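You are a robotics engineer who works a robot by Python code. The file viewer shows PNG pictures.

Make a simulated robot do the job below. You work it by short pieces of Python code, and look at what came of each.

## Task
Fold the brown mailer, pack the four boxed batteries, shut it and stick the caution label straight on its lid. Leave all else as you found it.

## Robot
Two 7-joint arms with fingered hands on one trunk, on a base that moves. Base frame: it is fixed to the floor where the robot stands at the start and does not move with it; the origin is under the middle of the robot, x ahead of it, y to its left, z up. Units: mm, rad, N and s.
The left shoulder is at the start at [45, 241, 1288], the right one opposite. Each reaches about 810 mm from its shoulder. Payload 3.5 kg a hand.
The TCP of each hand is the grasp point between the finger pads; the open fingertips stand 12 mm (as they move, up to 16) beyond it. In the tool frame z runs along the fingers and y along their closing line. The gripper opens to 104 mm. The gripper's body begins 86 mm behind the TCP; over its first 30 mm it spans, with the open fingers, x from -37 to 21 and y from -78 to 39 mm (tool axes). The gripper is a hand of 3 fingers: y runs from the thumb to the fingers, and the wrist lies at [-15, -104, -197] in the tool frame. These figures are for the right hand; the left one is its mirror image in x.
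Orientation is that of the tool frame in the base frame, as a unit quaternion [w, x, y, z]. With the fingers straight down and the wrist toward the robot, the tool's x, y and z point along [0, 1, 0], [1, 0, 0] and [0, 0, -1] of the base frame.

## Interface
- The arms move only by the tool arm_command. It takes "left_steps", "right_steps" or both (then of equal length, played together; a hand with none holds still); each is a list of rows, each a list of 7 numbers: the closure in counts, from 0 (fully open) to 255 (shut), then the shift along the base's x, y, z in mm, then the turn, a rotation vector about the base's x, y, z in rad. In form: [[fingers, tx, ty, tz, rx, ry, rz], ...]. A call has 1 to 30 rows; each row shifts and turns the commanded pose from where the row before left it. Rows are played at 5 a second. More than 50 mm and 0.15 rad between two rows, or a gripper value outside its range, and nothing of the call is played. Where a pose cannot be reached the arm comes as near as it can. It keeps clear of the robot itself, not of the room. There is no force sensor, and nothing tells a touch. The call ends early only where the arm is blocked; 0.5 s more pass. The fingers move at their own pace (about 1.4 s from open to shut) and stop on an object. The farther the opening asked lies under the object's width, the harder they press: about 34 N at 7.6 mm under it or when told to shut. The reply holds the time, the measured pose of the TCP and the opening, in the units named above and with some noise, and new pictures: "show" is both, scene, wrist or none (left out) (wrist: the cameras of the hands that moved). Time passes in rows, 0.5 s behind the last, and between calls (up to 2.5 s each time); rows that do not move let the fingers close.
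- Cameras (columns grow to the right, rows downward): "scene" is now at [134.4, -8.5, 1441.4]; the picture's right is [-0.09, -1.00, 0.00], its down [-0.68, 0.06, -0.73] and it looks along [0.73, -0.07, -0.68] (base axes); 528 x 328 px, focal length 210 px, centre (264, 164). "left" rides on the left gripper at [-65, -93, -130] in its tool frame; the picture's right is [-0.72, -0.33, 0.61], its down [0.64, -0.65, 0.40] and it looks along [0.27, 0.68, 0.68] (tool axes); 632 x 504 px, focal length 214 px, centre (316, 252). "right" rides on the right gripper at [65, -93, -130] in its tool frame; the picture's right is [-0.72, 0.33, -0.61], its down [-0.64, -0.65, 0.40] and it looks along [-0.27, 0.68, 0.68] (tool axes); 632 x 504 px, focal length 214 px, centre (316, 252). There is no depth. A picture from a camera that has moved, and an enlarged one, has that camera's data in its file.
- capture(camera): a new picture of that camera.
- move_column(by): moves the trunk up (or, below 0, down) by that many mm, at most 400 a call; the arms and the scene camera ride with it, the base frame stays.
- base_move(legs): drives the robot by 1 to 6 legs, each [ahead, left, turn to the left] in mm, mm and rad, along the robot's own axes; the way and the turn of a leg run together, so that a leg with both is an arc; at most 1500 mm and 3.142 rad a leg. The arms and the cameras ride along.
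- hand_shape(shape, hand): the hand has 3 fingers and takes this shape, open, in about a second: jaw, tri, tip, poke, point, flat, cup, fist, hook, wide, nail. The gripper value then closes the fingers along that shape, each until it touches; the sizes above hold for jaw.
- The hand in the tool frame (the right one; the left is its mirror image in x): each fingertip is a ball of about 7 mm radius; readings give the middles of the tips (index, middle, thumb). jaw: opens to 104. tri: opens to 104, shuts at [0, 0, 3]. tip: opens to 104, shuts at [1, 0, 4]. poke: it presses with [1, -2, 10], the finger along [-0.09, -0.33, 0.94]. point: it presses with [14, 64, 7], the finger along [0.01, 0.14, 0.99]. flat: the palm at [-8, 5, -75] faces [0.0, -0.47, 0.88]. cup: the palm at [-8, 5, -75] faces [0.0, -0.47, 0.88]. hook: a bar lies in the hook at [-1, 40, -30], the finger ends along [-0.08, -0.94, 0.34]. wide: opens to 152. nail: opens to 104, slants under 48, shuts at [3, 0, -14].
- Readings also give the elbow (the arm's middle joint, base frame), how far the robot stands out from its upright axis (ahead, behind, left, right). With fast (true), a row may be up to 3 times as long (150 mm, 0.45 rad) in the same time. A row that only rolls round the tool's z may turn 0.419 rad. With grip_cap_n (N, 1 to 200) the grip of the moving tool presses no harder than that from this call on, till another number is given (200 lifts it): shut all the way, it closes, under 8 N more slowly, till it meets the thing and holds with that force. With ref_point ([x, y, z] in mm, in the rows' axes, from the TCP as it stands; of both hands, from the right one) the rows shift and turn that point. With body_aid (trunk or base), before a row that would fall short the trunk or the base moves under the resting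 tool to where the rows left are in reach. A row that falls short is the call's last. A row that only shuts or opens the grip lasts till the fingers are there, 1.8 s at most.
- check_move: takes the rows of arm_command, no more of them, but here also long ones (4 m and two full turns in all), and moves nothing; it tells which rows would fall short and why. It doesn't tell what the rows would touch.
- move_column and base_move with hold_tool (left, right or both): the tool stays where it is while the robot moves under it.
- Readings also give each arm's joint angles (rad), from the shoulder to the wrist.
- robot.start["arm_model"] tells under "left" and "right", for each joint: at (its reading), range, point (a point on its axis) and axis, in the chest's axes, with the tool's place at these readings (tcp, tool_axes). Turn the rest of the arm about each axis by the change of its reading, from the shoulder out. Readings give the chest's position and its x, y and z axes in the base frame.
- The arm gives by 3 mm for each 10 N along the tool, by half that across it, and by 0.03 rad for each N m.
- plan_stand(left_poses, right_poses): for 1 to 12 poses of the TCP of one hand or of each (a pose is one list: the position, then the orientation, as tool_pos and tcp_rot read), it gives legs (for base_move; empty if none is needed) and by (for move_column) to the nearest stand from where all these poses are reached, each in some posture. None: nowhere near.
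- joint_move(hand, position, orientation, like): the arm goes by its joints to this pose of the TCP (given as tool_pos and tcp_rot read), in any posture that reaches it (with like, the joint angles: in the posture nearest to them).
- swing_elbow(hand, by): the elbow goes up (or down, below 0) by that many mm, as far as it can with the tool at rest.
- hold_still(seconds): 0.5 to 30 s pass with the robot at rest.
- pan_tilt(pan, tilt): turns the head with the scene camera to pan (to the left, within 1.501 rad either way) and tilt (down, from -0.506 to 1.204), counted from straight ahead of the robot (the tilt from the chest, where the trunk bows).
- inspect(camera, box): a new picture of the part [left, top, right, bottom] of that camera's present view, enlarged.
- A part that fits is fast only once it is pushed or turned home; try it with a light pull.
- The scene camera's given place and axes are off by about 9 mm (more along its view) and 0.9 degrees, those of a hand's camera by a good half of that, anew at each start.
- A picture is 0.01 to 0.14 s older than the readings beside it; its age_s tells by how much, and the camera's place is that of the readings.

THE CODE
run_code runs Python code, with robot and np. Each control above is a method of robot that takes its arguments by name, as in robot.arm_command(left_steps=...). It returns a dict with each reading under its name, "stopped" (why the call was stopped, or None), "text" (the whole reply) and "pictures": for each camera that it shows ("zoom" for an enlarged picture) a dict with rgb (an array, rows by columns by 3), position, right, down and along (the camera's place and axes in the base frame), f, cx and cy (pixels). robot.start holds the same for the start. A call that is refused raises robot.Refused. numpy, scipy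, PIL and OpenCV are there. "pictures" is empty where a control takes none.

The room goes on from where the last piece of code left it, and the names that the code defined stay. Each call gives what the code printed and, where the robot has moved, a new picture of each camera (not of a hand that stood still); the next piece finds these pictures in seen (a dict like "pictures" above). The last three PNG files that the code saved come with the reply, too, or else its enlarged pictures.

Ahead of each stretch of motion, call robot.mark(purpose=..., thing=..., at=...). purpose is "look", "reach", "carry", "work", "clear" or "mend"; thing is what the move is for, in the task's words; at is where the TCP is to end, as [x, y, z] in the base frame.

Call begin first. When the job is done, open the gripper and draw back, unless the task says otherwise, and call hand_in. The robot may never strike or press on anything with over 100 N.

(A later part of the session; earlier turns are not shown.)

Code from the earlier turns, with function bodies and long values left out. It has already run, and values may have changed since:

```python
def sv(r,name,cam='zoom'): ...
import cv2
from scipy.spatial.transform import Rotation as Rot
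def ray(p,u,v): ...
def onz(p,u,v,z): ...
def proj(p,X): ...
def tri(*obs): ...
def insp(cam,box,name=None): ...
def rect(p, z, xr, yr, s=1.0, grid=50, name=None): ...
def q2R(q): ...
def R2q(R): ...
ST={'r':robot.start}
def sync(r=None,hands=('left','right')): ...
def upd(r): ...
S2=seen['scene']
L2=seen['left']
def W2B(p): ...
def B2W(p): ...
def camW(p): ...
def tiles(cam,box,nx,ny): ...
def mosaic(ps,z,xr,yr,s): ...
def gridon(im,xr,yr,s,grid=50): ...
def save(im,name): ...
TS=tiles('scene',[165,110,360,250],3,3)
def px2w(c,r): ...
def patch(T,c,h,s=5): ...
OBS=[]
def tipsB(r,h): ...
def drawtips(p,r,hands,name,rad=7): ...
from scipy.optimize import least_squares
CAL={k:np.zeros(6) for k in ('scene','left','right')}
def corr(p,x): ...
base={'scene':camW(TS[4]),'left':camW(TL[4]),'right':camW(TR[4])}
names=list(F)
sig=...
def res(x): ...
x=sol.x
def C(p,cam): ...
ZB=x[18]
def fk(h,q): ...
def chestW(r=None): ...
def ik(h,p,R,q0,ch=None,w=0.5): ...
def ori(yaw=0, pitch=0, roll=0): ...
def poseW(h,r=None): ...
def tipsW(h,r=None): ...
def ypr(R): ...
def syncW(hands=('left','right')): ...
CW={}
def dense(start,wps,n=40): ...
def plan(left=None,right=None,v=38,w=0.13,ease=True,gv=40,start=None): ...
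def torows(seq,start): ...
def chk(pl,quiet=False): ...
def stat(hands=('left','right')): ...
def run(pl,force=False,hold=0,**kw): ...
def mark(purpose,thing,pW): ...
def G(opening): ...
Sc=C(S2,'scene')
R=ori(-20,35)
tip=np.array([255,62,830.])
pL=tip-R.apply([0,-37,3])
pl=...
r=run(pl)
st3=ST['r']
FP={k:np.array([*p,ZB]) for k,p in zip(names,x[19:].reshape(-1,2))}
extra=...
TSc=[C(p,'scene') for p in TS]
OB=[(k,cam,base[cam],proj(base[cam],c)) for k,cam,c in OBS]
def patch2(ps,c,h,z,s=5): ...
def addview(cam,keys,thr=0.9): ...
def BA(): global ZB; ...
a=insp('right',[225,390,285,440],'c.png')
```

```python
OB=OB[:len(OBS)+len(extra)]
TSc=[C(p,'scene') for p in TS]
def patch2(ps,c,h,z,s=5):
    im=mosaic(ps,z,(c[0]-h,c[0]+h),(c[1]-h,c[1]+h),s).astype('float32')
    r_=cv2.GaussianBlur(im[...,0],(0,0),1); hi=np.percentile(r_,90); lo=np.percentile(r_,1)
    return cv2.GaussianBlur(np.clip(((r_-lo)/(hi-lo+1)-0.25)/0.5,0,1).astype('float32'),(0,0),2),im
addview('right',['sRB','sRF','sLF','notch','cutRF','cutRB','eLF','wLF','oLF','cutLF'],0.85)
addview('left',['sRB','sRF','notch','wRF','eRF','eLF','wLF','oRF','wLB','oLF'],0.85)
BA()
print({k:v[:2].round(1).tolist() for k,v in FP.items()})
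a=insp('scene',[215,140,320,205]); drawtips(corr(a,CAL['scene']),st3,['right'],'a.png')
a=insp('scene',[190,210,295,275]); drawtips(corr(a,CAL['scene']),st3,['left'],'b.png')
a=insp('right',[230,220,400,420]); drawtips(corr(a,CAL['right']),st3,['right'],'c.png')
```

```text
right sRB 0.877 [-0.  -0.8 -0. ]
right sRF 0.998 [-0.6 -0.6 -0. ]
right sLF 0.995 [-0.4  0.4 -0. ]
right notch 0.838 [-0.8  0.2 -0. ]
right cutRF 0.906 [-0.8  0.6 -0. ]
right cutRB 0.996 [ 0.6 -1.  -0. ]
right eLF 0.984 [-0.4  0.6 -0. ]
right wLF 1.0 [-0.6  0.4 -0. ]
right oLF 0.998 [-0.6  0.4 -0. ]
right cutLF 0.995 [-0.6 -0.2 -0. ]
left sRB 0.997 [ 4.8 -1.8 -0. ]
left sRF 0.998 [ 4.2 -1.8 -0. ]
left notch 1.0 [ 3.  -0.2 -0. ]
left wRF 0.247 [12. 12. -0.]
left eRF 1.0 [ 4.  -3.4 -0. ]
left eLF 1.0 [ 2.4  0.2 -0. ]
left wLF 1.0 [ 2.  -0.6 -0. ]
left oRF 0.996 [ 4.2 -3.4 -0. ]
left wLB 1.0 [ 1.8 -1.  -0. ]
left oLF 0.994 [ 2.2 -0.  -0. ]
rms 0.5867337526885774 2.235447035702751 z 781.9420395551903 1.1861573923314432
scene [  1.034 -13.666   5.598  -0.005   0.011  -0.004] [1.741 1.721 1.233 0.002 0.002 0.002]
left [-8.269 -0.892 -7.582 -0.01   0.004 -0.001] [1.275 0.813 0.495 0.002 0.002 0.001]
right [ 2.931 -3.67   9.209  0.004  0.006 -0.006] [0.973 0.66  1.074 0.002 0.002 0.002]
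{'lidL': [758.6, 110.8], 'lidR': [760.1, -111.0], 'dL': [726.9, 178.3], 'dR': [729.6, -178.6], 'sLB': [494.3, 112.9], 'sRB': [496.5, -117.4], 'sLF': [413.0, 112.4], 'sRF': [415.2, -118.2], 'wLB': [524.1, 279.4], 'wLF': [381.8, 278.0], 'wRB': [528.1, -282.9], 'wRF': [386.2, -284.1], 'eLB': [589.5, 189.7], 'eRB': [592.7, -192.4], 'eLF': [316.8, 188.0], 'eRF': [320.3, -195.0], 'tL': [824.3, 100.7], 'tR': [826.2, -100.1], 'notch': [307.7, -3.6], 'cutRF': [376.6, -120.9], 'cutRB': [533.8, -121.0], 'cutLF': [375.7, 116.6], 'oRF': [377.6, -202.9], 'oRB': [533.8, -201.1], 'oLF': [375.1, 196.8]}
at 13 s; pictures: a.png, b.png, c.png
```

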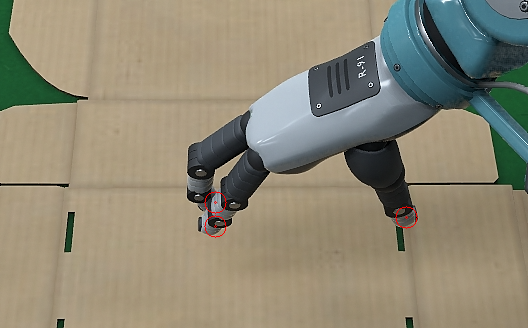

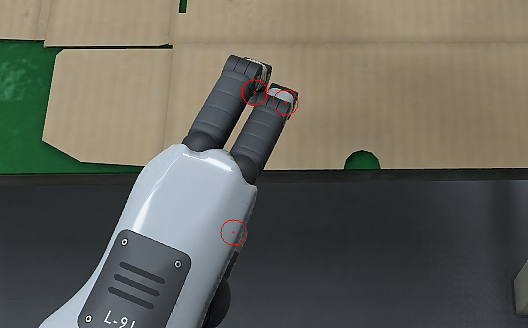

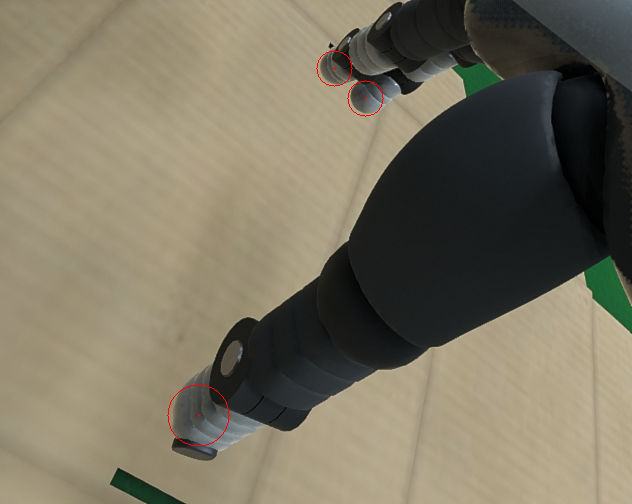

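```python
for c in sig: sig[c]=sig[c]*1.6
BA()
cen=np.mean([FP[k] for k in ('sLB','sRB','sLF','sRF')],0); d=(FP['tL']+FP['tR'])/2-cen; ang=np.arctan2(d[1],d[0]); print(cen,np.degrees(ang))
BOX={'c':cen.copy(),'a':float(np.degrees(ang))}
def camX(p,box=None):
    box=box or BOX; Rb=Rot.from_euler('z',box['a'],degrees=True).inv()
    q=dict(p); q['position']=Rb.apply(p['position']-box['c'])
    for k in ('right','down','along'): q[k]=Rb.apply(p[k])
    return q
def X2W(p,box=None):
    box=box or BOX; return Rot.from_euler('z',box['a'],degrees=True).apply(np.asarray(p,float))+box['c']
def W2X(p,box=None):
    box=box or BOX; return Rot.from_euler('z',box['a'],degrees=True).inv().apply(np.asarray(p,float)-box['c'])
TSx=[camX(C(p,'scene')) for p in TS]
xr2,yr2=(-170,390),(-300,20)
save(gridon(mosaic(TSx,0,(-170,160),(-300,20),3),(-170,160),(-300,20),3,20),'a.png')
save(gridon(mosaic(TSx,0,(70,400),(-300,20),3),(70,400),(-300,20),3,20),'b.png')
a=insp('left',[230,220,400,420]); drawtips(corr(a,CAL['left']),st3,['left'],'c.png')
```

```text
rms 0.5389432605858169 2.007706126515294 z 783.3877084722725 1.4125876265774095
scene [ -0.129 -15.954   4.283  -0.007   0.013  -0.004] [1.939 1.89  1.372 0.002 0.003 0.002]
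left [-10.107  -1.737  -7.691  -0.009   0.006  -0.   ] [1.494 0.897 0.505 0.002 0.002 0.001]
right [ 4.132 -4.374  8.148  0.003  0.006 -0.006] [1.119 0.718 1.267 0.002 0.002 0.002]
[454.953  -2.58  783.388] 0.3846208073816063
at 13 s; pictures: a.png, b.png, c.png
```

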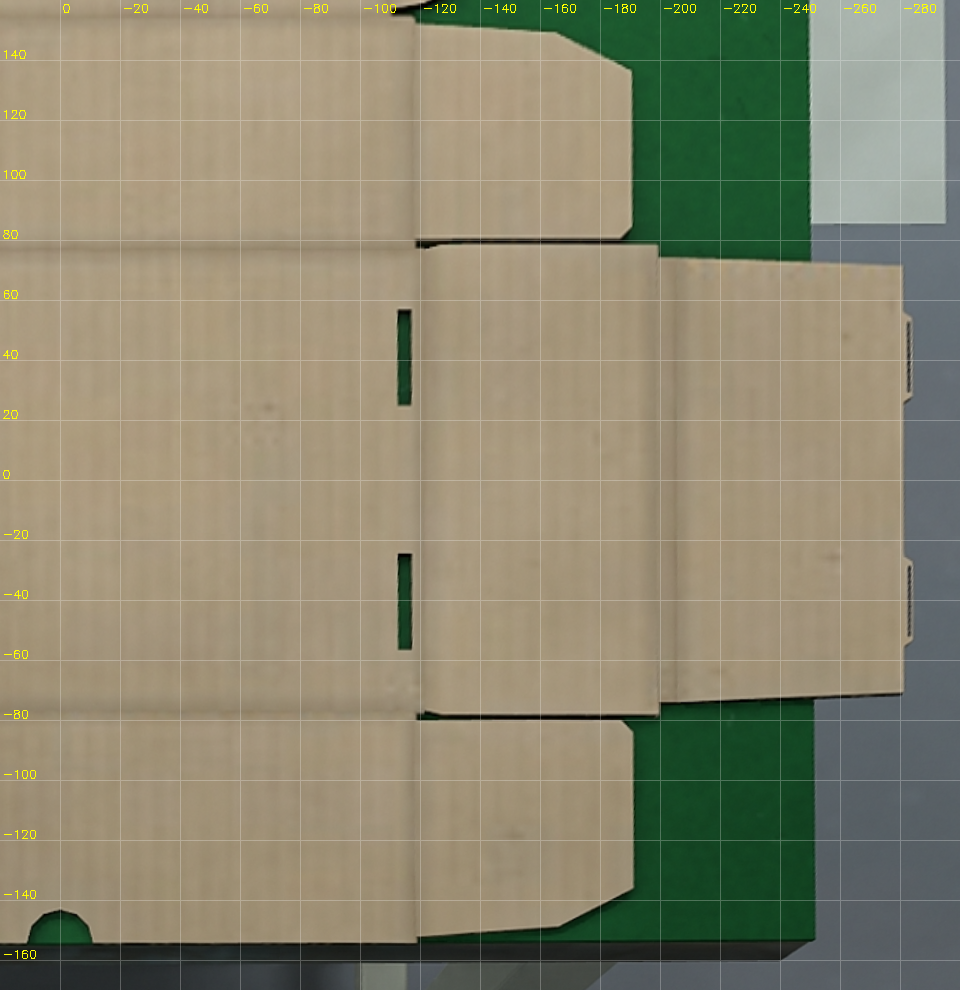

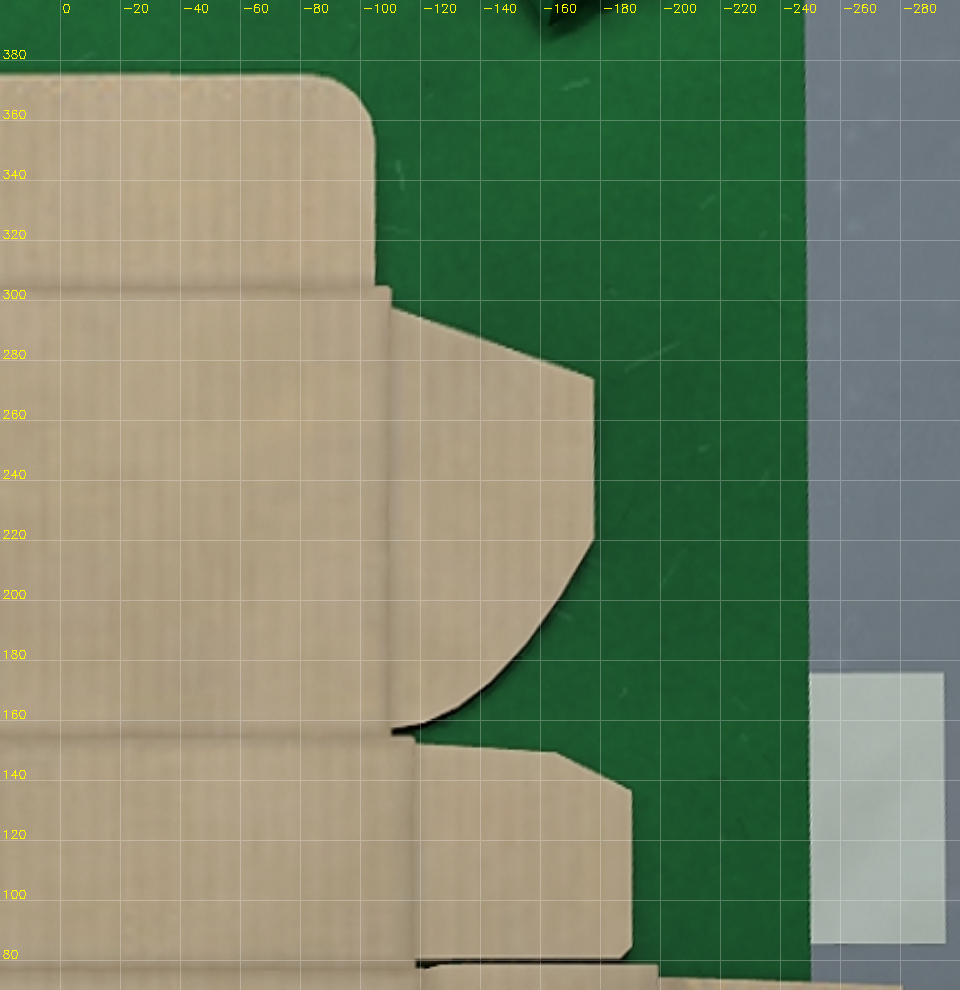

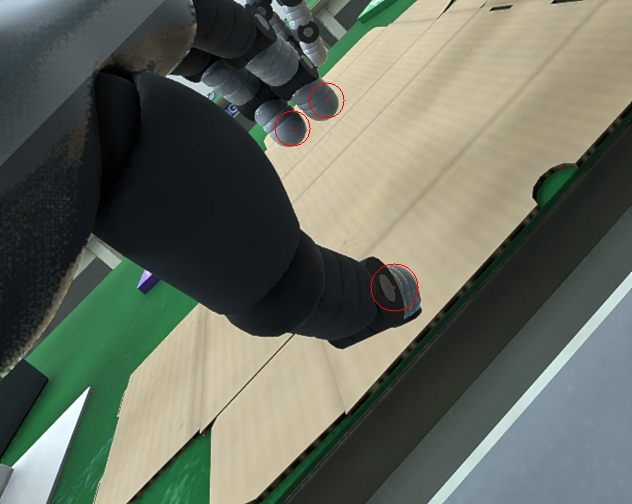

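```python
syncW()
mark('reach','brown mailer',(465,-48,792))
r=run(plan(right=[((465,-48,805),ori(90),0),((465,-48,791),ori(90),0)],v=22))
print(tipsW('right'))
```

```text
right p [464.9 -48.6 793.5] ypr [90.3  0.6 -0.4] err [-0.1 -0.6  2.5] rot err [ 0.6 -0.4  0.3] open 102.9 tips [[6.5, 58.1, 3.8], [-10.5, 57.8, 4.4], [-0.1, -59.1, 2.5]] q [ 0.71  0.18 -0.8   1.    1.19 -1.12 -1.25] elbow [ 236. -273. 1059.]
[[ 458.18     9.521  790.306]
 [ 475.185    9.305  789.827]
 [ 465.315 -107.655  790.337]]
at 14 s; pictures: scene, right
```

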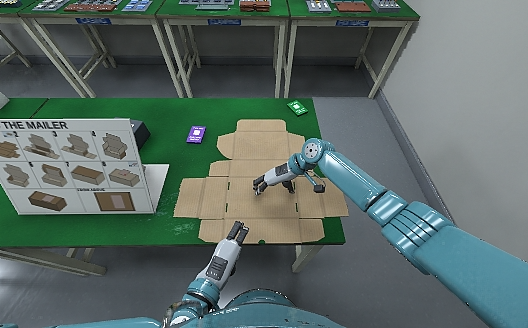

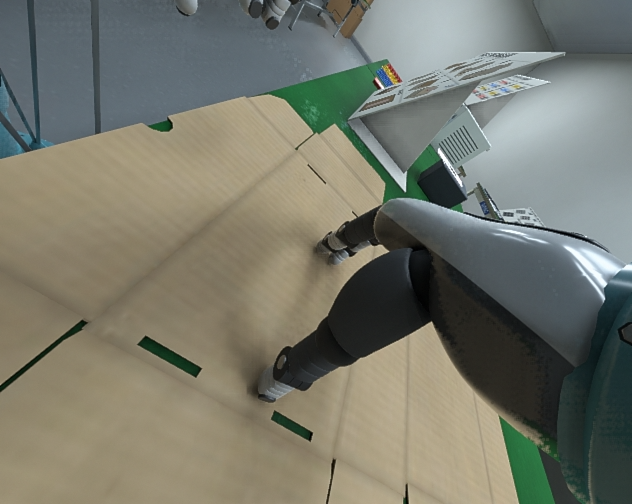

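```python
mark('work','brown mailer: draw its front wall over the bench edge',(435,-48,789))
RL=ori(-20,35); TH60=np.array([0,-37,3.])
pl=plan(right=[((464,-48,789),ori(90),0),((434,-48,789),ori(90),0)],
        left=[(np.array([245,62,810.])-RL.apply(TH60),RL,G(60)),(np.array([245,62,765.])-RL.apply(TH60),RL,G(60))],v=14)
r=run(pl)
print(tipsW('right'),tipsW('left'))
def sceneX(xr,yr,s,name,z=0,box=None,grid=20):
    p=C(robot.capture(camera='scene')['pictures']['scene'],'scene'); px=camX(p,box)
    uv=proj(px,np.array([[a,b,z] for a in xr for b in yr],float)); l,t=np.clip(uv.min(0)-2,0,None); r_,b=np.minimum(uv.max(0)+2,[528,328])
    T=tiles('scene',[l+2,t+2,r_-2,b-2],2,2)
    save(gridon(mosaic([camX(C(q,'scene'),box) for q in T],z,xr,yr,s),xr,yr,s,grid),name)
sceneX((-220,200),(-320,320),1.6,'a.png')
```

```text
left p [271.4  50.4 787. ] ypr [-20.1  35.4  -0.1] err [-0.5 -1.8 -1.7] rot err [-0.3 -0.3 -0.1] open 61.2 tips [[-6.0, 37.3, 4.5], [11.4, 36.9, 3.7], [0.1, -36.6, 3.0]] q [ 0.15  0.57 -1.52  1.75 -1.31 -1.06  1.85] elbow [  65.  382. 1023.]
right p [438.1 -46.5 791.9] ypr [89.8  1.1 -0.8] err [4.1 1.5 2.9] rot err [ 1.1 -0.8 -0.2] open 103.7 tips [[6.5, 58.1, 3.8], [-11.9, 63.4, 3.1], [-1.1, -60.0, 1.7]] q [ 0.62  0.25 -0.81  1.18  1.15 -1.11 -1.16] elbow [ 214. -296. 1044.]
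[[ 431.875   11.702  789.087]
 [ 450.281   16.92   790.145]
 [ 439.038 -106.444  789.103]] [[300.324  33.435 804.949]
 [305.566  50.046 805.325]
 [244.998  60.079 763.357]]
at 15 s; pictures: scene, right, left, a.png
```

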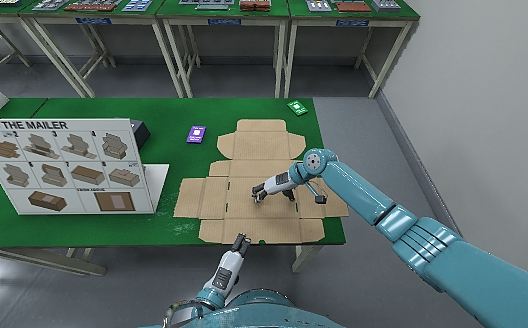

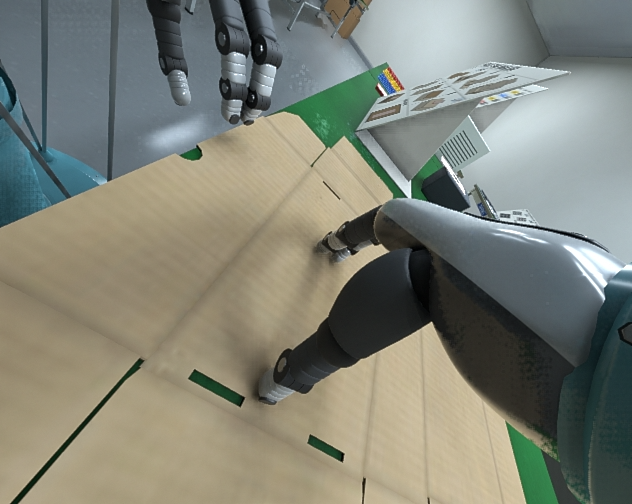

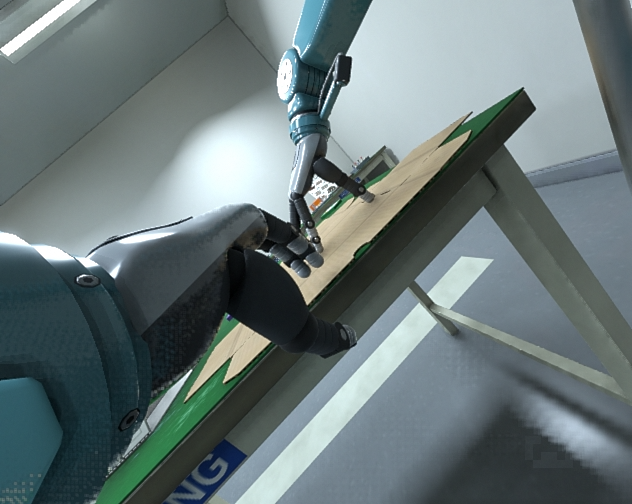

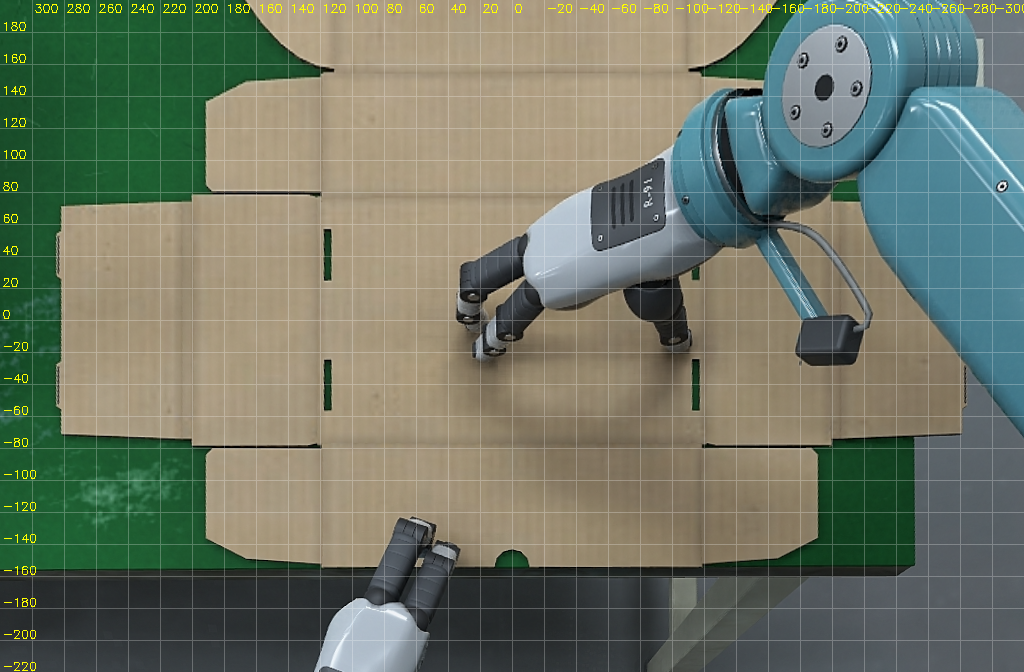

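```python
BOX['c'][2]=783.0
def oX(yaw=0,pitch=0,roll=0): return ori(yaw+BOX['a'],pitch,roll)
THL=np.array([0.1,-36.6,3.0])
def fw(phi,rad,nor,v):
    f=np.radians(phi); d=np.array([-np.cos(f),0,np.sin(f)]); n=np.array([-np.sin(f),0,-np.cos(f)])
    return np.array([-77.5,v,-1])+rad*d+nor*n
def thumbL(pX,R,g=G(60),t=THL): return (X2W(pX)-R.apply(t),R,g)
syncW(['left'])
mark('reach','front wall of the mailer',X2W(fw(0,83,1,65)))
pr=CW['right'][0]
pl=plan(left=[thumbL(fw(0,100,4,65),RL),thumbL(fw(0,90,2,65),RL),thumbL(fw(0,84.5,1.5,65),RL)],
        right=[((442,-48,800),ori(90),0),((460,-48,799),ori(90),0),((461,-48,790),ori(90),0)],v=15)
r=run(pl); print(W2X(tipsW('left')))
a=insp('left',[290,270,400,370]); drawtips(corr(a,CAL['left']),r,['left'],'a.png')
a=insp('right',[170,80,290,170]); drawtips(corr(a,CAL['right']),r,['left'],'b.png')
```

```text
left p [318.4  51.2 804.9] ypr [-19.9  35.1  -0.2] err [-0.6 -0.3  0.9] rot err [-0.2 -0.1  0.1] open 61.2 tips [[-6.0, 37.3, 4.5], [11.4, 36.9, 3.7], [0.1, -38.1, 3.0]] q [ 0.24  0.58 -1.47  1.79 -1.17 -1.    1.78] elbow [  90.  382. 1026.]
right p [460.6 -48.5 794. ] ypr [90.4  0.9 -0.6] err [-0.4 -0.5  4. ] rot err [ 0.9 -0.6  0.4] open 98.2 tips [[6.5, 58.1, 3.8], [-10.2, 58.5, 3.8], [0.1, -60.3, 1.5]] q [ 0.7   0.19 -0.79  1.02  1.19 -1.12 -1.25] elbow [ 236. -279. 1056.]
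[[-107.159   37.708   39.702]
 [-101.877   54.306   40.078]
 [-163.753   64.954   -2.48 ]]
at 17 s; pictures: scene, right, left, a.png, b.png
```

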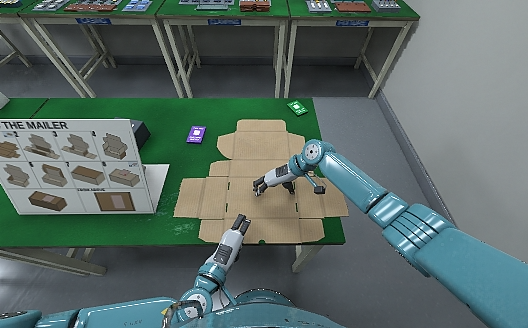

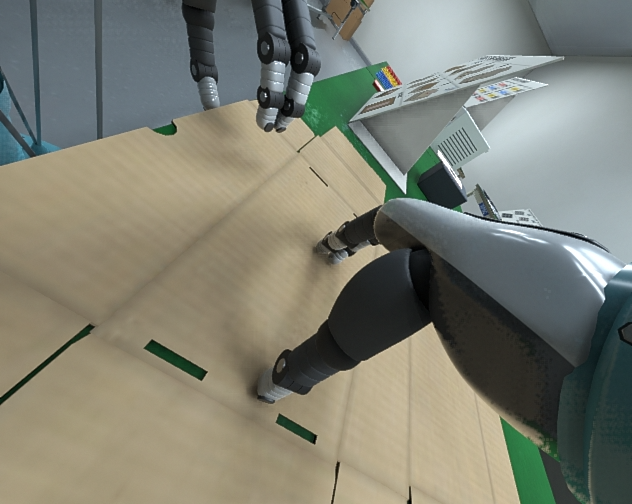

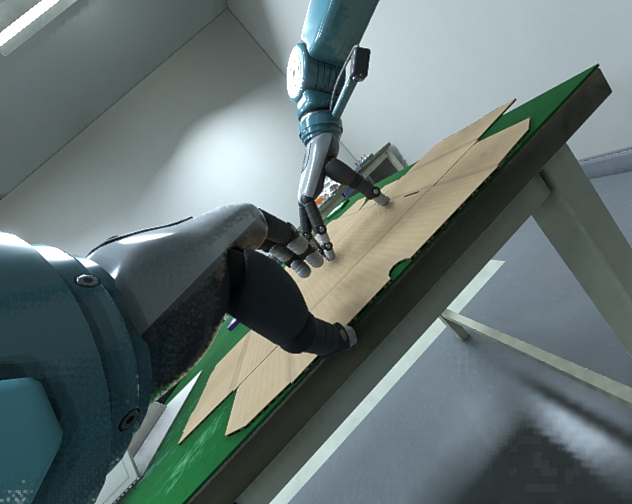

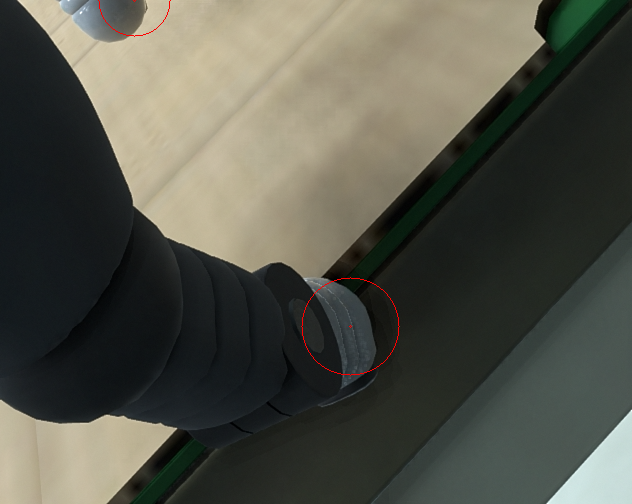

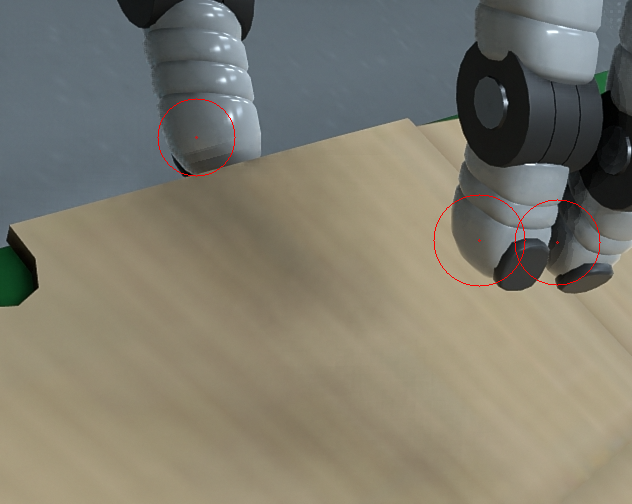

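```python
mark('reach','front wall of the mailer',X2W((-163,65,3)))
r=run(plan(left=[thumbL((-164.5,65,-1),RL),thumbL((-163,65,2.5),RL)],v=3)); print(W2X(tipsW('left')))
a=insp('left',[320,305,380,360]); drawtips(corr(a,CAL['left']),r,['left'],'a.png')
a=insp('right',[185,80,235,120]); drawtips(corr(a,CAL['right']),r,['left'],'b.png')
```

```text
left p [318.3  51.3 810. ] ypr [-19.8  35.1  -0. ] err [ 0.3 -0.3  1. ] rot err [-0.  -0.1  0.2] open 61.2 tips [[-6.0, 37.3, 4.5], [11.4, 36.9, 3.7], [0.1, -38.1, 3.0]] q [ 0.24  0.59 -1.47  1.82 -1.16 -1.    1.76] elbow [  87.  385. 1023.]
[[-107.255   37.709   44.781]
 [-101.988   54.312   45.204]
 [-163.84    65.016    2.625]]
at 19 s; pictures: scene, left, a.png, b.png
```

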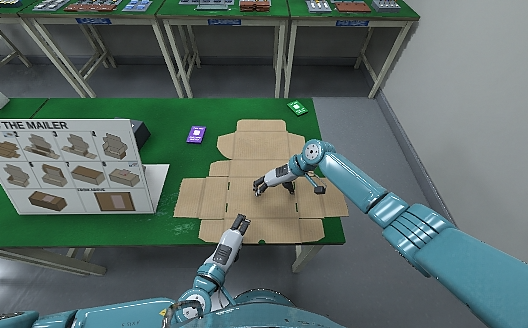

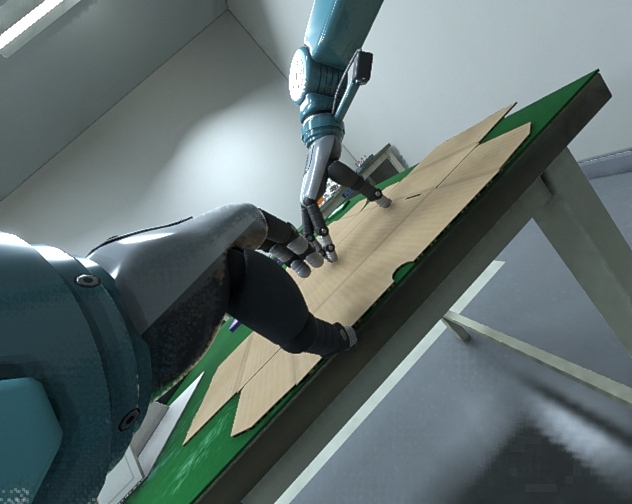

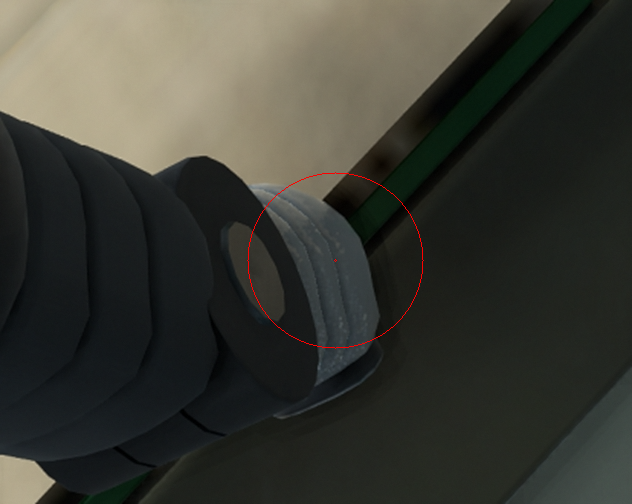

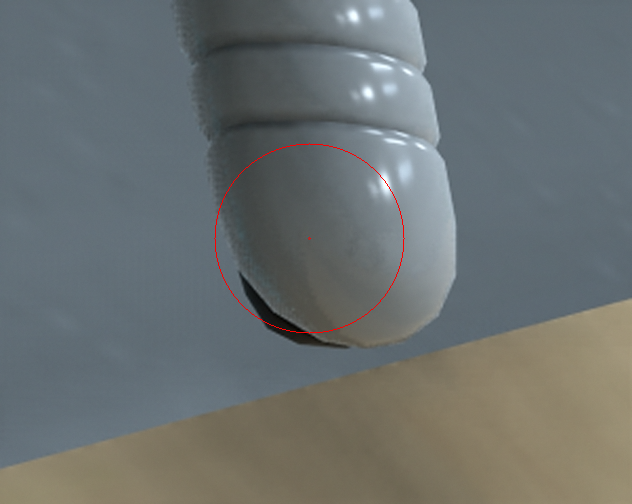

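```python
mark('work','front wall of the mailer: lift its edge',X2W((-150,65,30)))
def edgeB(phi,comp=3.5,off=(-7.0,0,4.5)):
    f=np.radians(phi); d=np.array([-np.cos(f),0,np.sin(f)])
    return fw(phi,76.8-comp,0,65)+np.array(off)
print(edgeB(0),edgeB(15))
pl=plan(left=[thumbL((-161.5,65,3.2),RL),thumbL(edgeB(0),RL)],v=3)
CWs={'left':pl['left'][-1]}
pl2=plan(left=[thumbL(edgeB(p),RL) for p in (5,10,15)],v=5,start=CWs)
r=run({'left':pl['left']+pl2['left']}); print(W2X(tipsW('left')))
a=insp('left',[290,250,420,370],'a.png')
a=insp('right',[140,60,290,170],'b.png')
```

```text
[-157.8   65.     3.5] [-155.302   65.      22.471]
left p [325.7  51.7 831. ] ypr [-19.8  35.1  -0.1] err [-0.   0.1  2.1] rot err [-0.1 -0.   0.2] open 59.2 tips [[-6.0, 37.3, 4.5], [11.4, 36.9, 3.7], [0.4, -37.8, 2.6]] q [ 0.27  0.62 -1.47  1.9  -1.09 -1.02  1.69] elbow [  95.  392. 1028.]
[[ -99.841   38.133   65.747]
 [ -94.566   54.733   66.147]
 [-156.365   65.704   24.162]]
at 20 s; pictures: scene, left, a.png, b.png
```

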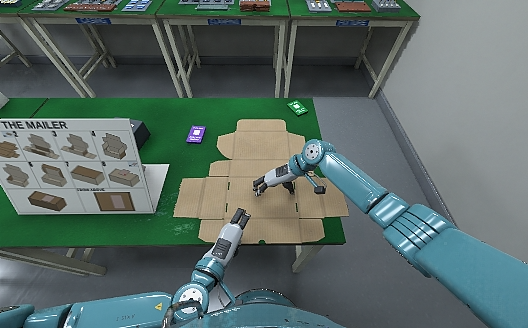

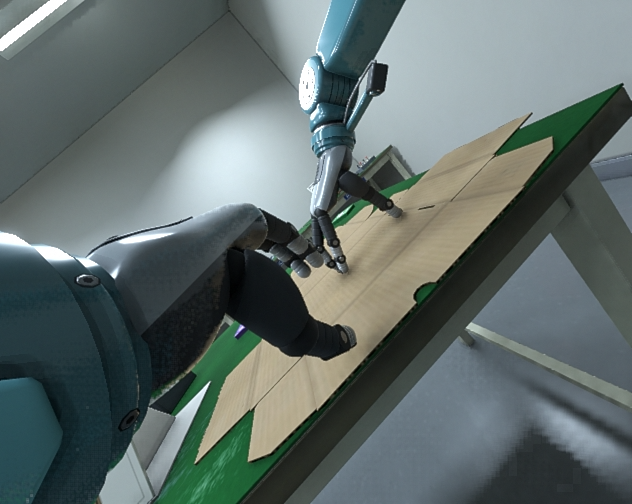

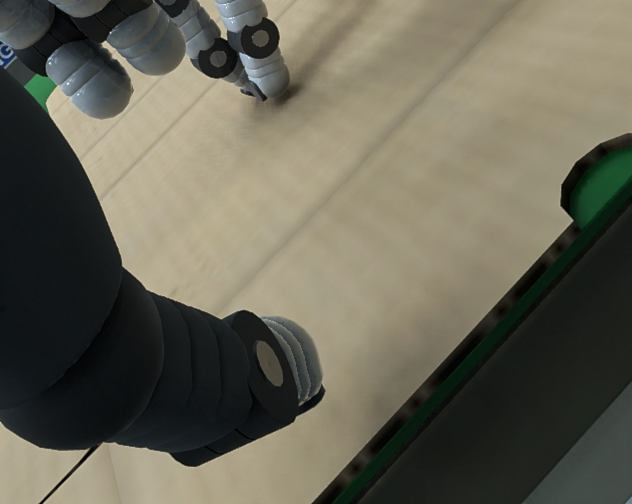

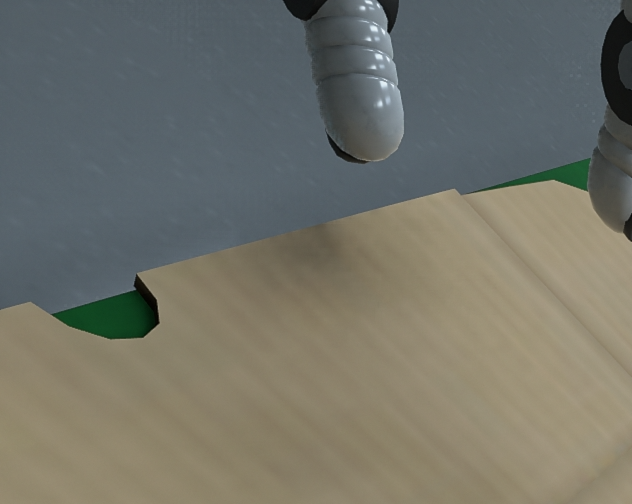

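```python
PIV=np.array([-93,35,0.]); IDX=np.array([6.5,58.1,3.8])
def idxR(pW,R,g=0,t=IDX): return (np.asarray(pW,float)-R.apply(t),R,g)
RR=ori(45)
mark('reach','brown mailer: edge of its right side flap',idxR(X2W((90,-267,-7)),RR)[0])
pl=plan(left=[thumbL((-140,60,28),RL),thumbL((-115,45,28),RL),thumbL((-94,35,18),RL),thumbL((-93,35,2.5),RL)],
        right=[((463,-70,825),ori(85),0),((485,-220,835),ori(60),0),idxR(X2W((91,-267,25)),RR),idxR(X2W((91,-267,-7)),RR)],v=36)
r=run(pl); print(W2X(tipsW('left')),W2X(tipsW('right')))
a=insp('right',[260,190,400,300]); drawtips(corr(a,CAL['right']),r,['right'],'a.png')
```

```text
left p [388.2  20.8 813.8] ypr [-19.9  34.9  -0.4] err [-0.  -1.3  4.8] rot err [-0.4  0.2  0.1] open 57.9 tips [[-6.0, 37.3, 4.5], [11.4, 36.9, 3.7], [-0.5, -35.6, 2.9]] q [ 0.38  0.47 -1.42  1.69 -1.   -0.92  1.7 ] elbow [ 132.  349. 1022.]
right p [ 510.7 -315.2  778.5] ypr [45.6 -0.   0. ] err [-0.5 -0.6 -1.3] rot err [0.  0.  0.6] open 98.7 tips [[6.5, 58.1, 3.8], [-12.6, 59.6, 4.4], [0.1, -60.3, 1.5]] q [ 0.54  0.55 -0.46  0.99  1.25 -0.91 -1.02] elbow [ 184. -390. 1065.]
[[-37.521   6.788  48.502]
 [-32.216  23.38   48.807]
 [-92.627  32.753   8.049]] [[  90.008 -267.204   -8.3  ]
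 [ 104.619 -279.597   -8.9  ]
 [  11.129 -355.734   -6.   ]]
at 23 s; pictures: scene, right, left, a.png
```

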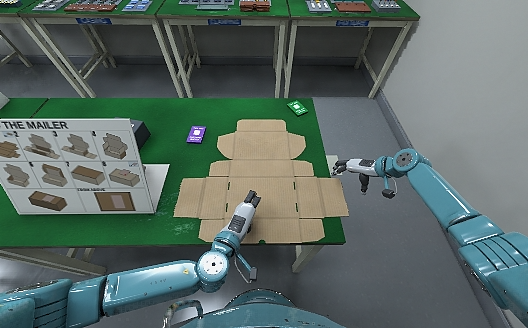

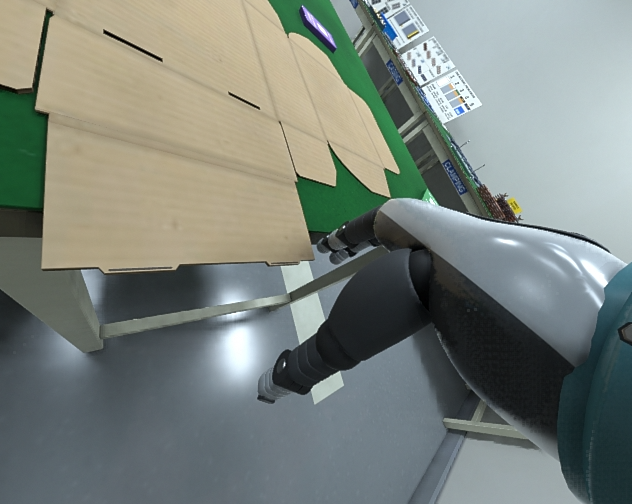

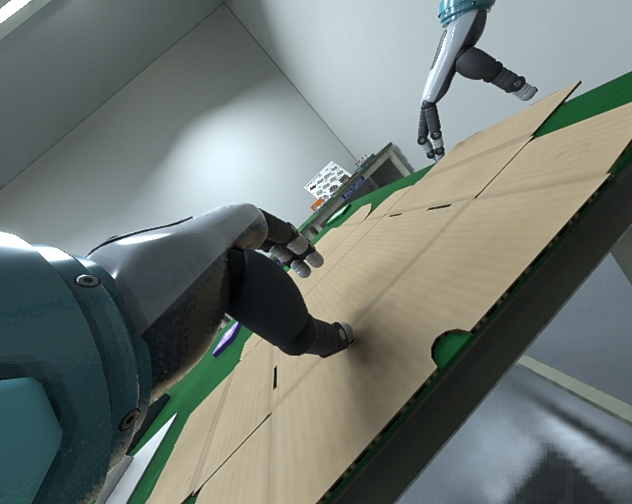

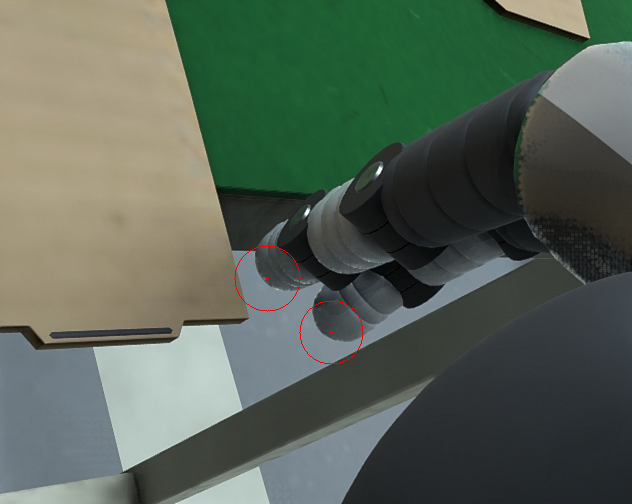

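```python
PIV=np.array([-92.6,33,0.])
def rotbox(box,piv,da):
    pw=X2W(piv,box); return {'c':pw+Rot.from_euler('z',da,degrees=True).apply(box['c']-pw),'a':box['a']+da}
wps=[idxR(X2W((80,-265,-5),rotbox(BOX,PIV,da)),ori(45+da*0.2)) for da in (0,-5,-10,-15,-20,-25,-30.5)]
mark('work','brown mailer: swing it to the bench corner',wps[-1][0])
r=run(plan(right=wps,v=22))
BOX0=dict(BOX); BOX=rotbox(BOX,PIV,-30.5); print(BOX)
sceneX((-200,400),(-320,320),1.5,'a.png')
```

```text
right p [ 321.1 -356.6  780.9] ypr [39.4  0.1 -0.3] err [ 0.3 -0.5 -0.9] rot err [-0.2 -0.3  0.5] open 97.8 tips [[5.8, 54.9, 4.5], [-12.6, 59.6, 4.4], [0.0, -60.1, 2.4]] q [-0.29  0.93 -0.19  1.73  1.25 -0.61 -0.71] elbow [   5. -479. 1105.]
{'c': array([425.677, -45.21 , 783.   ]), 'a': -30.115379192618395}
at 30 s; pictures: scene, right, a.png
```

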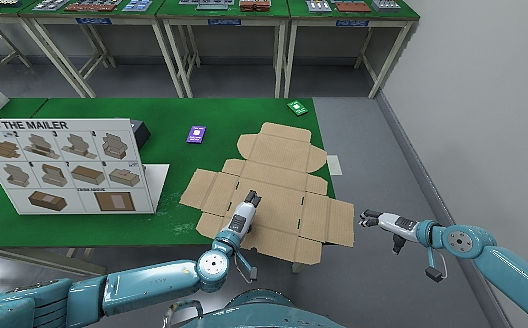

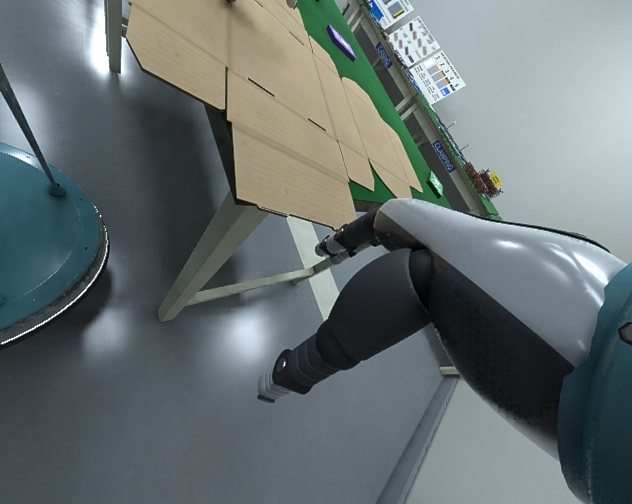

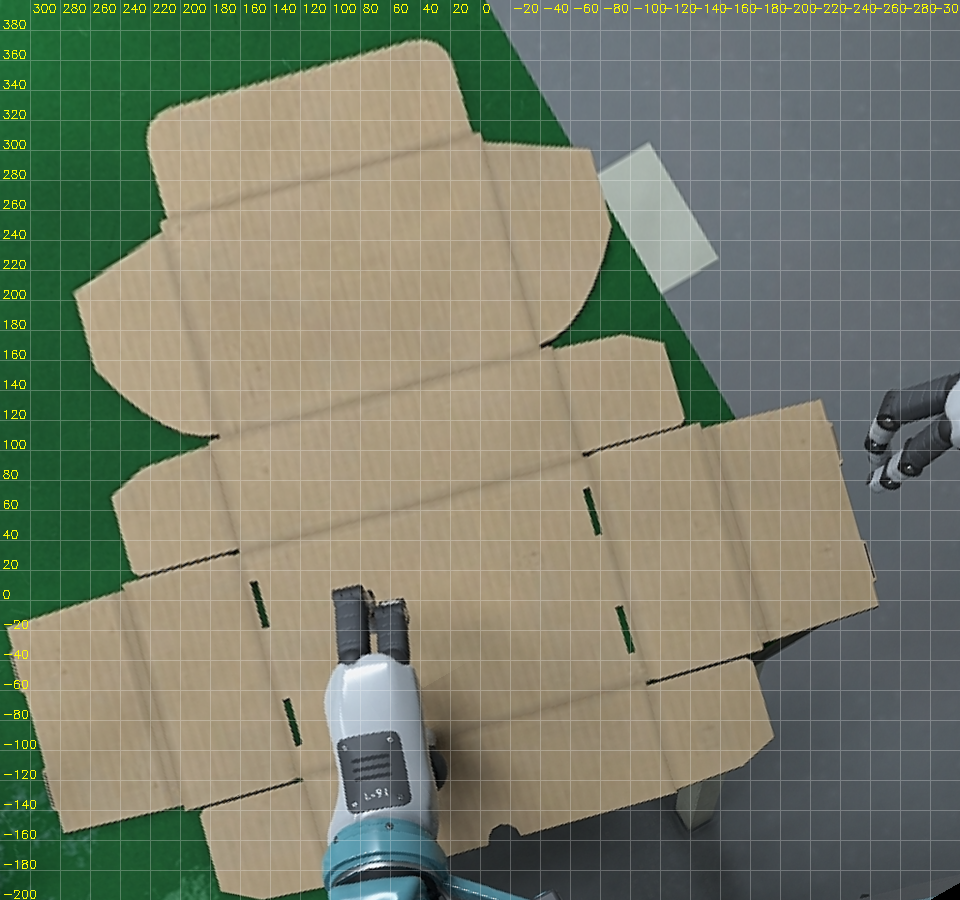

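```python
def fitbox(ptsX,model,box):
    A=np.array([X2W([*p,0],box)[:2] for p in ptsX]); M=np.array(model,float)
    a=A-A.mean(0); m=M-M.mean(0); th=np.arctan2((m[:,0]*a[:,1]-m[:,1]*a[:,0]).sum(),(m*a).sum())
    Rm=np.array([[np.cos(th),-np.sin(th)],[np.sin(th),np.cos(th)]]); c=A.mean(0)-Rm@M.mean(0)
    print('res',(M@Rm.T+c-A).round(1).tolist())
    return {'c':np.array([*c,783.]),'a':float(np.degrees(th))}
px=[(259,604),(292,722),(592,511),(625,629)]
BOX=fitbox([(400-r_/1.5,320-c/1.5) for c,r_ in px],[(40.7,115),(-40.7,115),(40.7,-115),(-40.7,-115)],BOX); print(BOX)
def hinge(P,o,ax,deg): return Rot.from_rotvec(np.array(ax,float)*np.radians(deg)).apply(np.asarray(P,float)-o)+o
ANG=dict(F=0,B=0,lid=0,tuck=0,eFL=0,eFR=0,eBL=0,eBR=0,dL=0,dR=0,oL=0,oR=0,iL=0,iR=0)
def model(A=None):
    A={**ANG,**(A or {})}; P={}
    f=lambda pts:np.array([[a,b,0.] for a,b in pts])
    hF=lambda p:hinge(p,np.array([-77.5,0,-1]),(0,1,0),A['F'])
    hB=lambda p:hinge(p,np.array([77.5,0,-1]),(0,-1,0),A['B'])
    hL=lambda p:hB(hinge(p,np.array([155,0,-1]),(0,-1,0),A['lid']))
    P['base']=f([(-77.5,-120),(-77.5,120),(77.5,120),(77.5,-120)])
    P['F']=hF(f([(-77.5,-118.5),(-154,-118.5),(-154,-10.5),(-146,-7.5),(-143,0),(-146,7.5),(-154,10.5),(-154,118.5),(-77.5,118.5)]))
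    P['B']=hB(f([(77.5,-118.5),(155,-118.5),(155,118.5),(77.5,118.5)]))
    P['lid']=hL(f([(155,-109.5),(304,-109.5),(304,109.5),(155,109.5)]))
    P['tuck']=hL(hinge(f([(304,-105),(356,-105),(370,-99),(376,-85),(376,85),(370,99),(356,105),(304,105)]),np.array([304,0,-1]),(0,-1,0),A['tuck']))
    for s,n in ((1,'L'),(-1,'R')):
        g=lambda pts:f([(a,s*b) for a,b in pts]); hs=lambda p,b,d:hinge(p,np.array([0,s*b,-1]),(s,0,0),d)
        ear=[(80,118.5),(80,187),(84,191),(136,191),(149,166),(152,118.5)]
        P['eF'+n]=hF(hs(g([(-a,b) for a,b in ear]),118.5,A['eF'+n])); P['eB'+n]=hB(hs(g(ear),118.5,A['eB'+n]))
        P['d'+n]=hL(hs(g([(157,109.5),(160,123),(172,143),(193,161),(220,178),(274,178),(297,109.5)]),109.5,A['d'+n]))
        P['o'+n]=hs(g([(-78.5,120.5),(-78.5,199.5),(78.5,199.5),(78.5,120.5)]),120.5,A['o'+n])
        P['i'+n]=hs(hs(hs(g([(-74,205.5),(-71.5,281),(-55,281),(-54,284),(-27,284),(-26,281),(26,281),(27,284),(54,284),(55,281),(71.5,281),(74,205.5)]),205.5,A['i'+n]/2),199.5,A['i'+n]/2),120.5,A['o'+n])
        for t,m in ((1,'B'),(-1,'F')): P['s'+n+m]=g([(t*25,112.5),(t*56.5,112.5),(t*56.5,117),(t*25,117)])
    return P
def overlay(p,cam,name,A=None,box=None,tips=True,up=1):
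    q=camX(C(p,cam),box); im=np.ascontiguousarray(np.asarray(p['rgb']).astype('uint8'))
    if up!=1: im=cv2.resize(im,None,fx=up,fy=up,interpolation=cv2.INTER_CUBIC)
    for k,P in model(A).items():
        if ((P-q['position'])@q['along']).min()<10: continue
        uv=(proj(q,P)+0.5)*up-0.5
        cv2.polylines(im,[np.round(uv*8).astype('int32')],True,(255,0,255),1,cv2.LINE_AA,3)
    if tips:
        for h in ('left','right'):
            for X in W2X(tipsW(h),box):
                d=(X-q['position'])@q['along']
                if d>10:
                    uv=(proj(q,X)+0.5)*up-0.5; cv2.circle(im,(int(round(uv[0])),int(round(uv[1]))),int(7.3*q['f']/d*up),(255,0,0),1)
    save(im,name)
def cap(cam): return robot.capture(camera=cam)['pictures'][cam]
overlay(insp('scene',[170,115,370,270]),'scene','a.png',up=2)
overlay(cap('right'),'right','b.png',up=1.5)
overlay(cap('left'),'left','c.png',up=1.5)
```

```text
res [[-0.2, -0.2], [0.1, -0.3], [-0.1, 0.3], [0.2, 0.2]]
{'c': array([428.872, -17.777, 783.   ]), 'a': -14.509171109440825}
at 34 s; pictures: a.png, b.png, c.png
```

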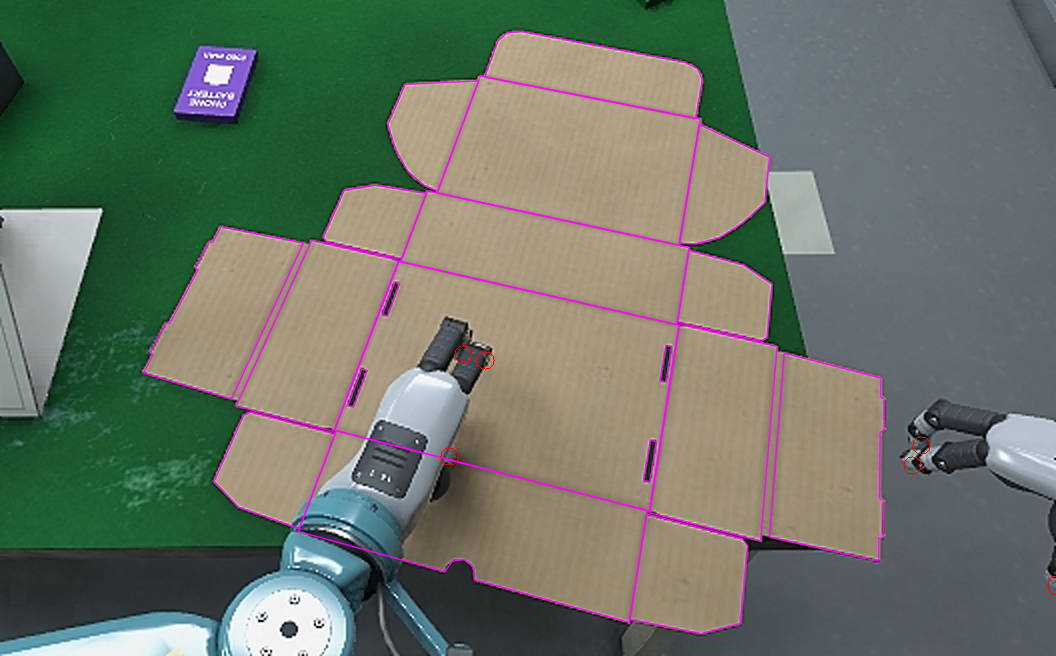

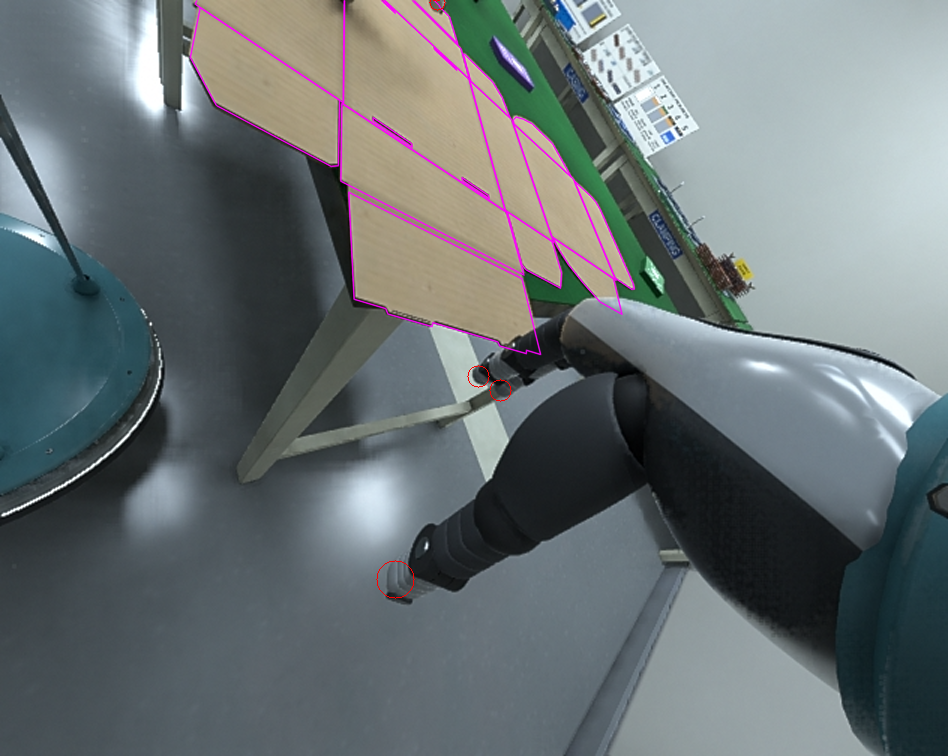

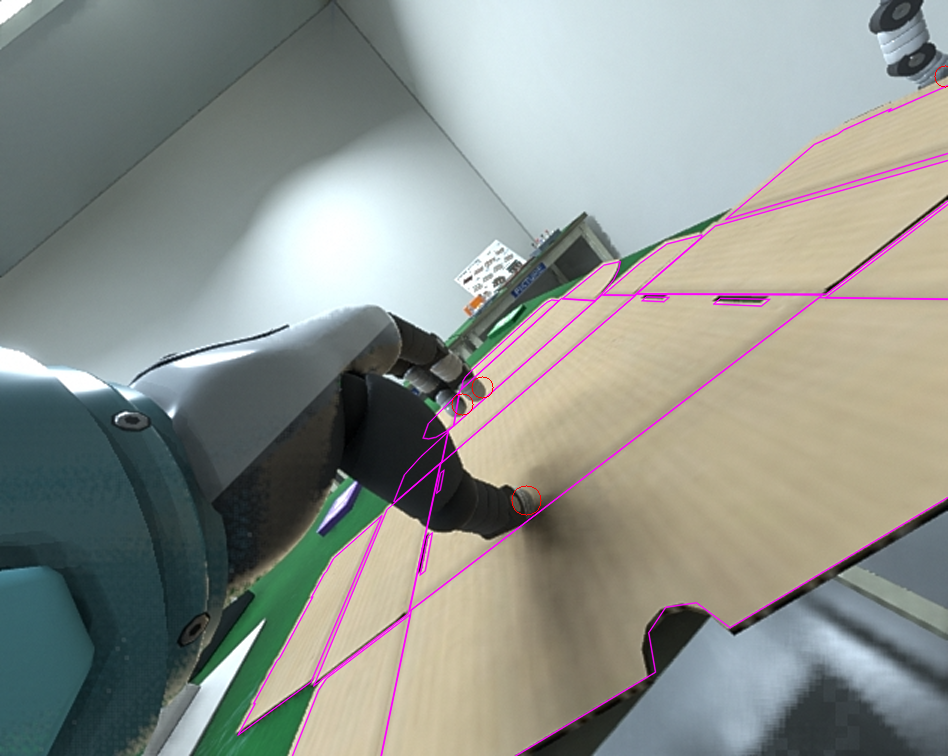

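```python
syncW(['right'])
R35=oX(-8,35); mark('reach','front wall of the mailer',thumbL(fw(0,62,24,-45),R35)[0])
pl=plan(left=[thumbL((-100,20,30),oX(-6,35)),thumbL((-170,-30,22),R35),thumbL((-180,-45,-18),R35),thumbL(fw(0,63,24,-45),R35)],
        right=[(X2W((40,-320,55)),oX(62),0),(X2W((15,-160,60)),oX(85),0),(X2W((12,-55,35)),oX(90),0),(X2W((12,-50,7)),oX(90),0)],v=34)
r=run(pl); print(W2X(tipsW('left')),W2X(tipsW('right')))
overlay(cap('left'),'left','a.png',up=1.5)
```

```text
left p [307.7 -36.8 782.8] ypr [-22.   35.1  -0.1] err [0.1 0.3 1.3] rot err [-0.1 -0.1  0.5] open 62.2 tips [[-6.0, 37.3, 4.5], [11.4, 36.9, 3.7], [0.0, -38.9, 3.1]] q [ 0.24  0.32 -1.51  1.56 -1.19 -1.01  1.75] elbow [ 93. 307. 995.]
right p [428.7 -70.1 793.5] ypr [75.4  0.5 -0.1] err [ 0.8 -0.9  3.5] rot err [ 0.4 -0.2 -0. ] open 96.8 tips [[5.8, 54.9, 4.5], [-10.7, 58.0, 4.3], [0.0, -60.1, 2.4]] q [ 0.51  0.34 -0.76  1.38  1.02 -1.02 -0.85] elbow [ 184. -323. 1033.]
[[ -80.496  -59.012   17.574]
 [ -78.994  -41.658   17.978]
 [-142.317  -44.832  -25.105]] [[   7.23     4.263    6.43 ]
 [  23.732    7.349    6.686]
 [  12.939 -110.754    7.618]]
at 40 s; pictures: scene, right, left, a.png
```

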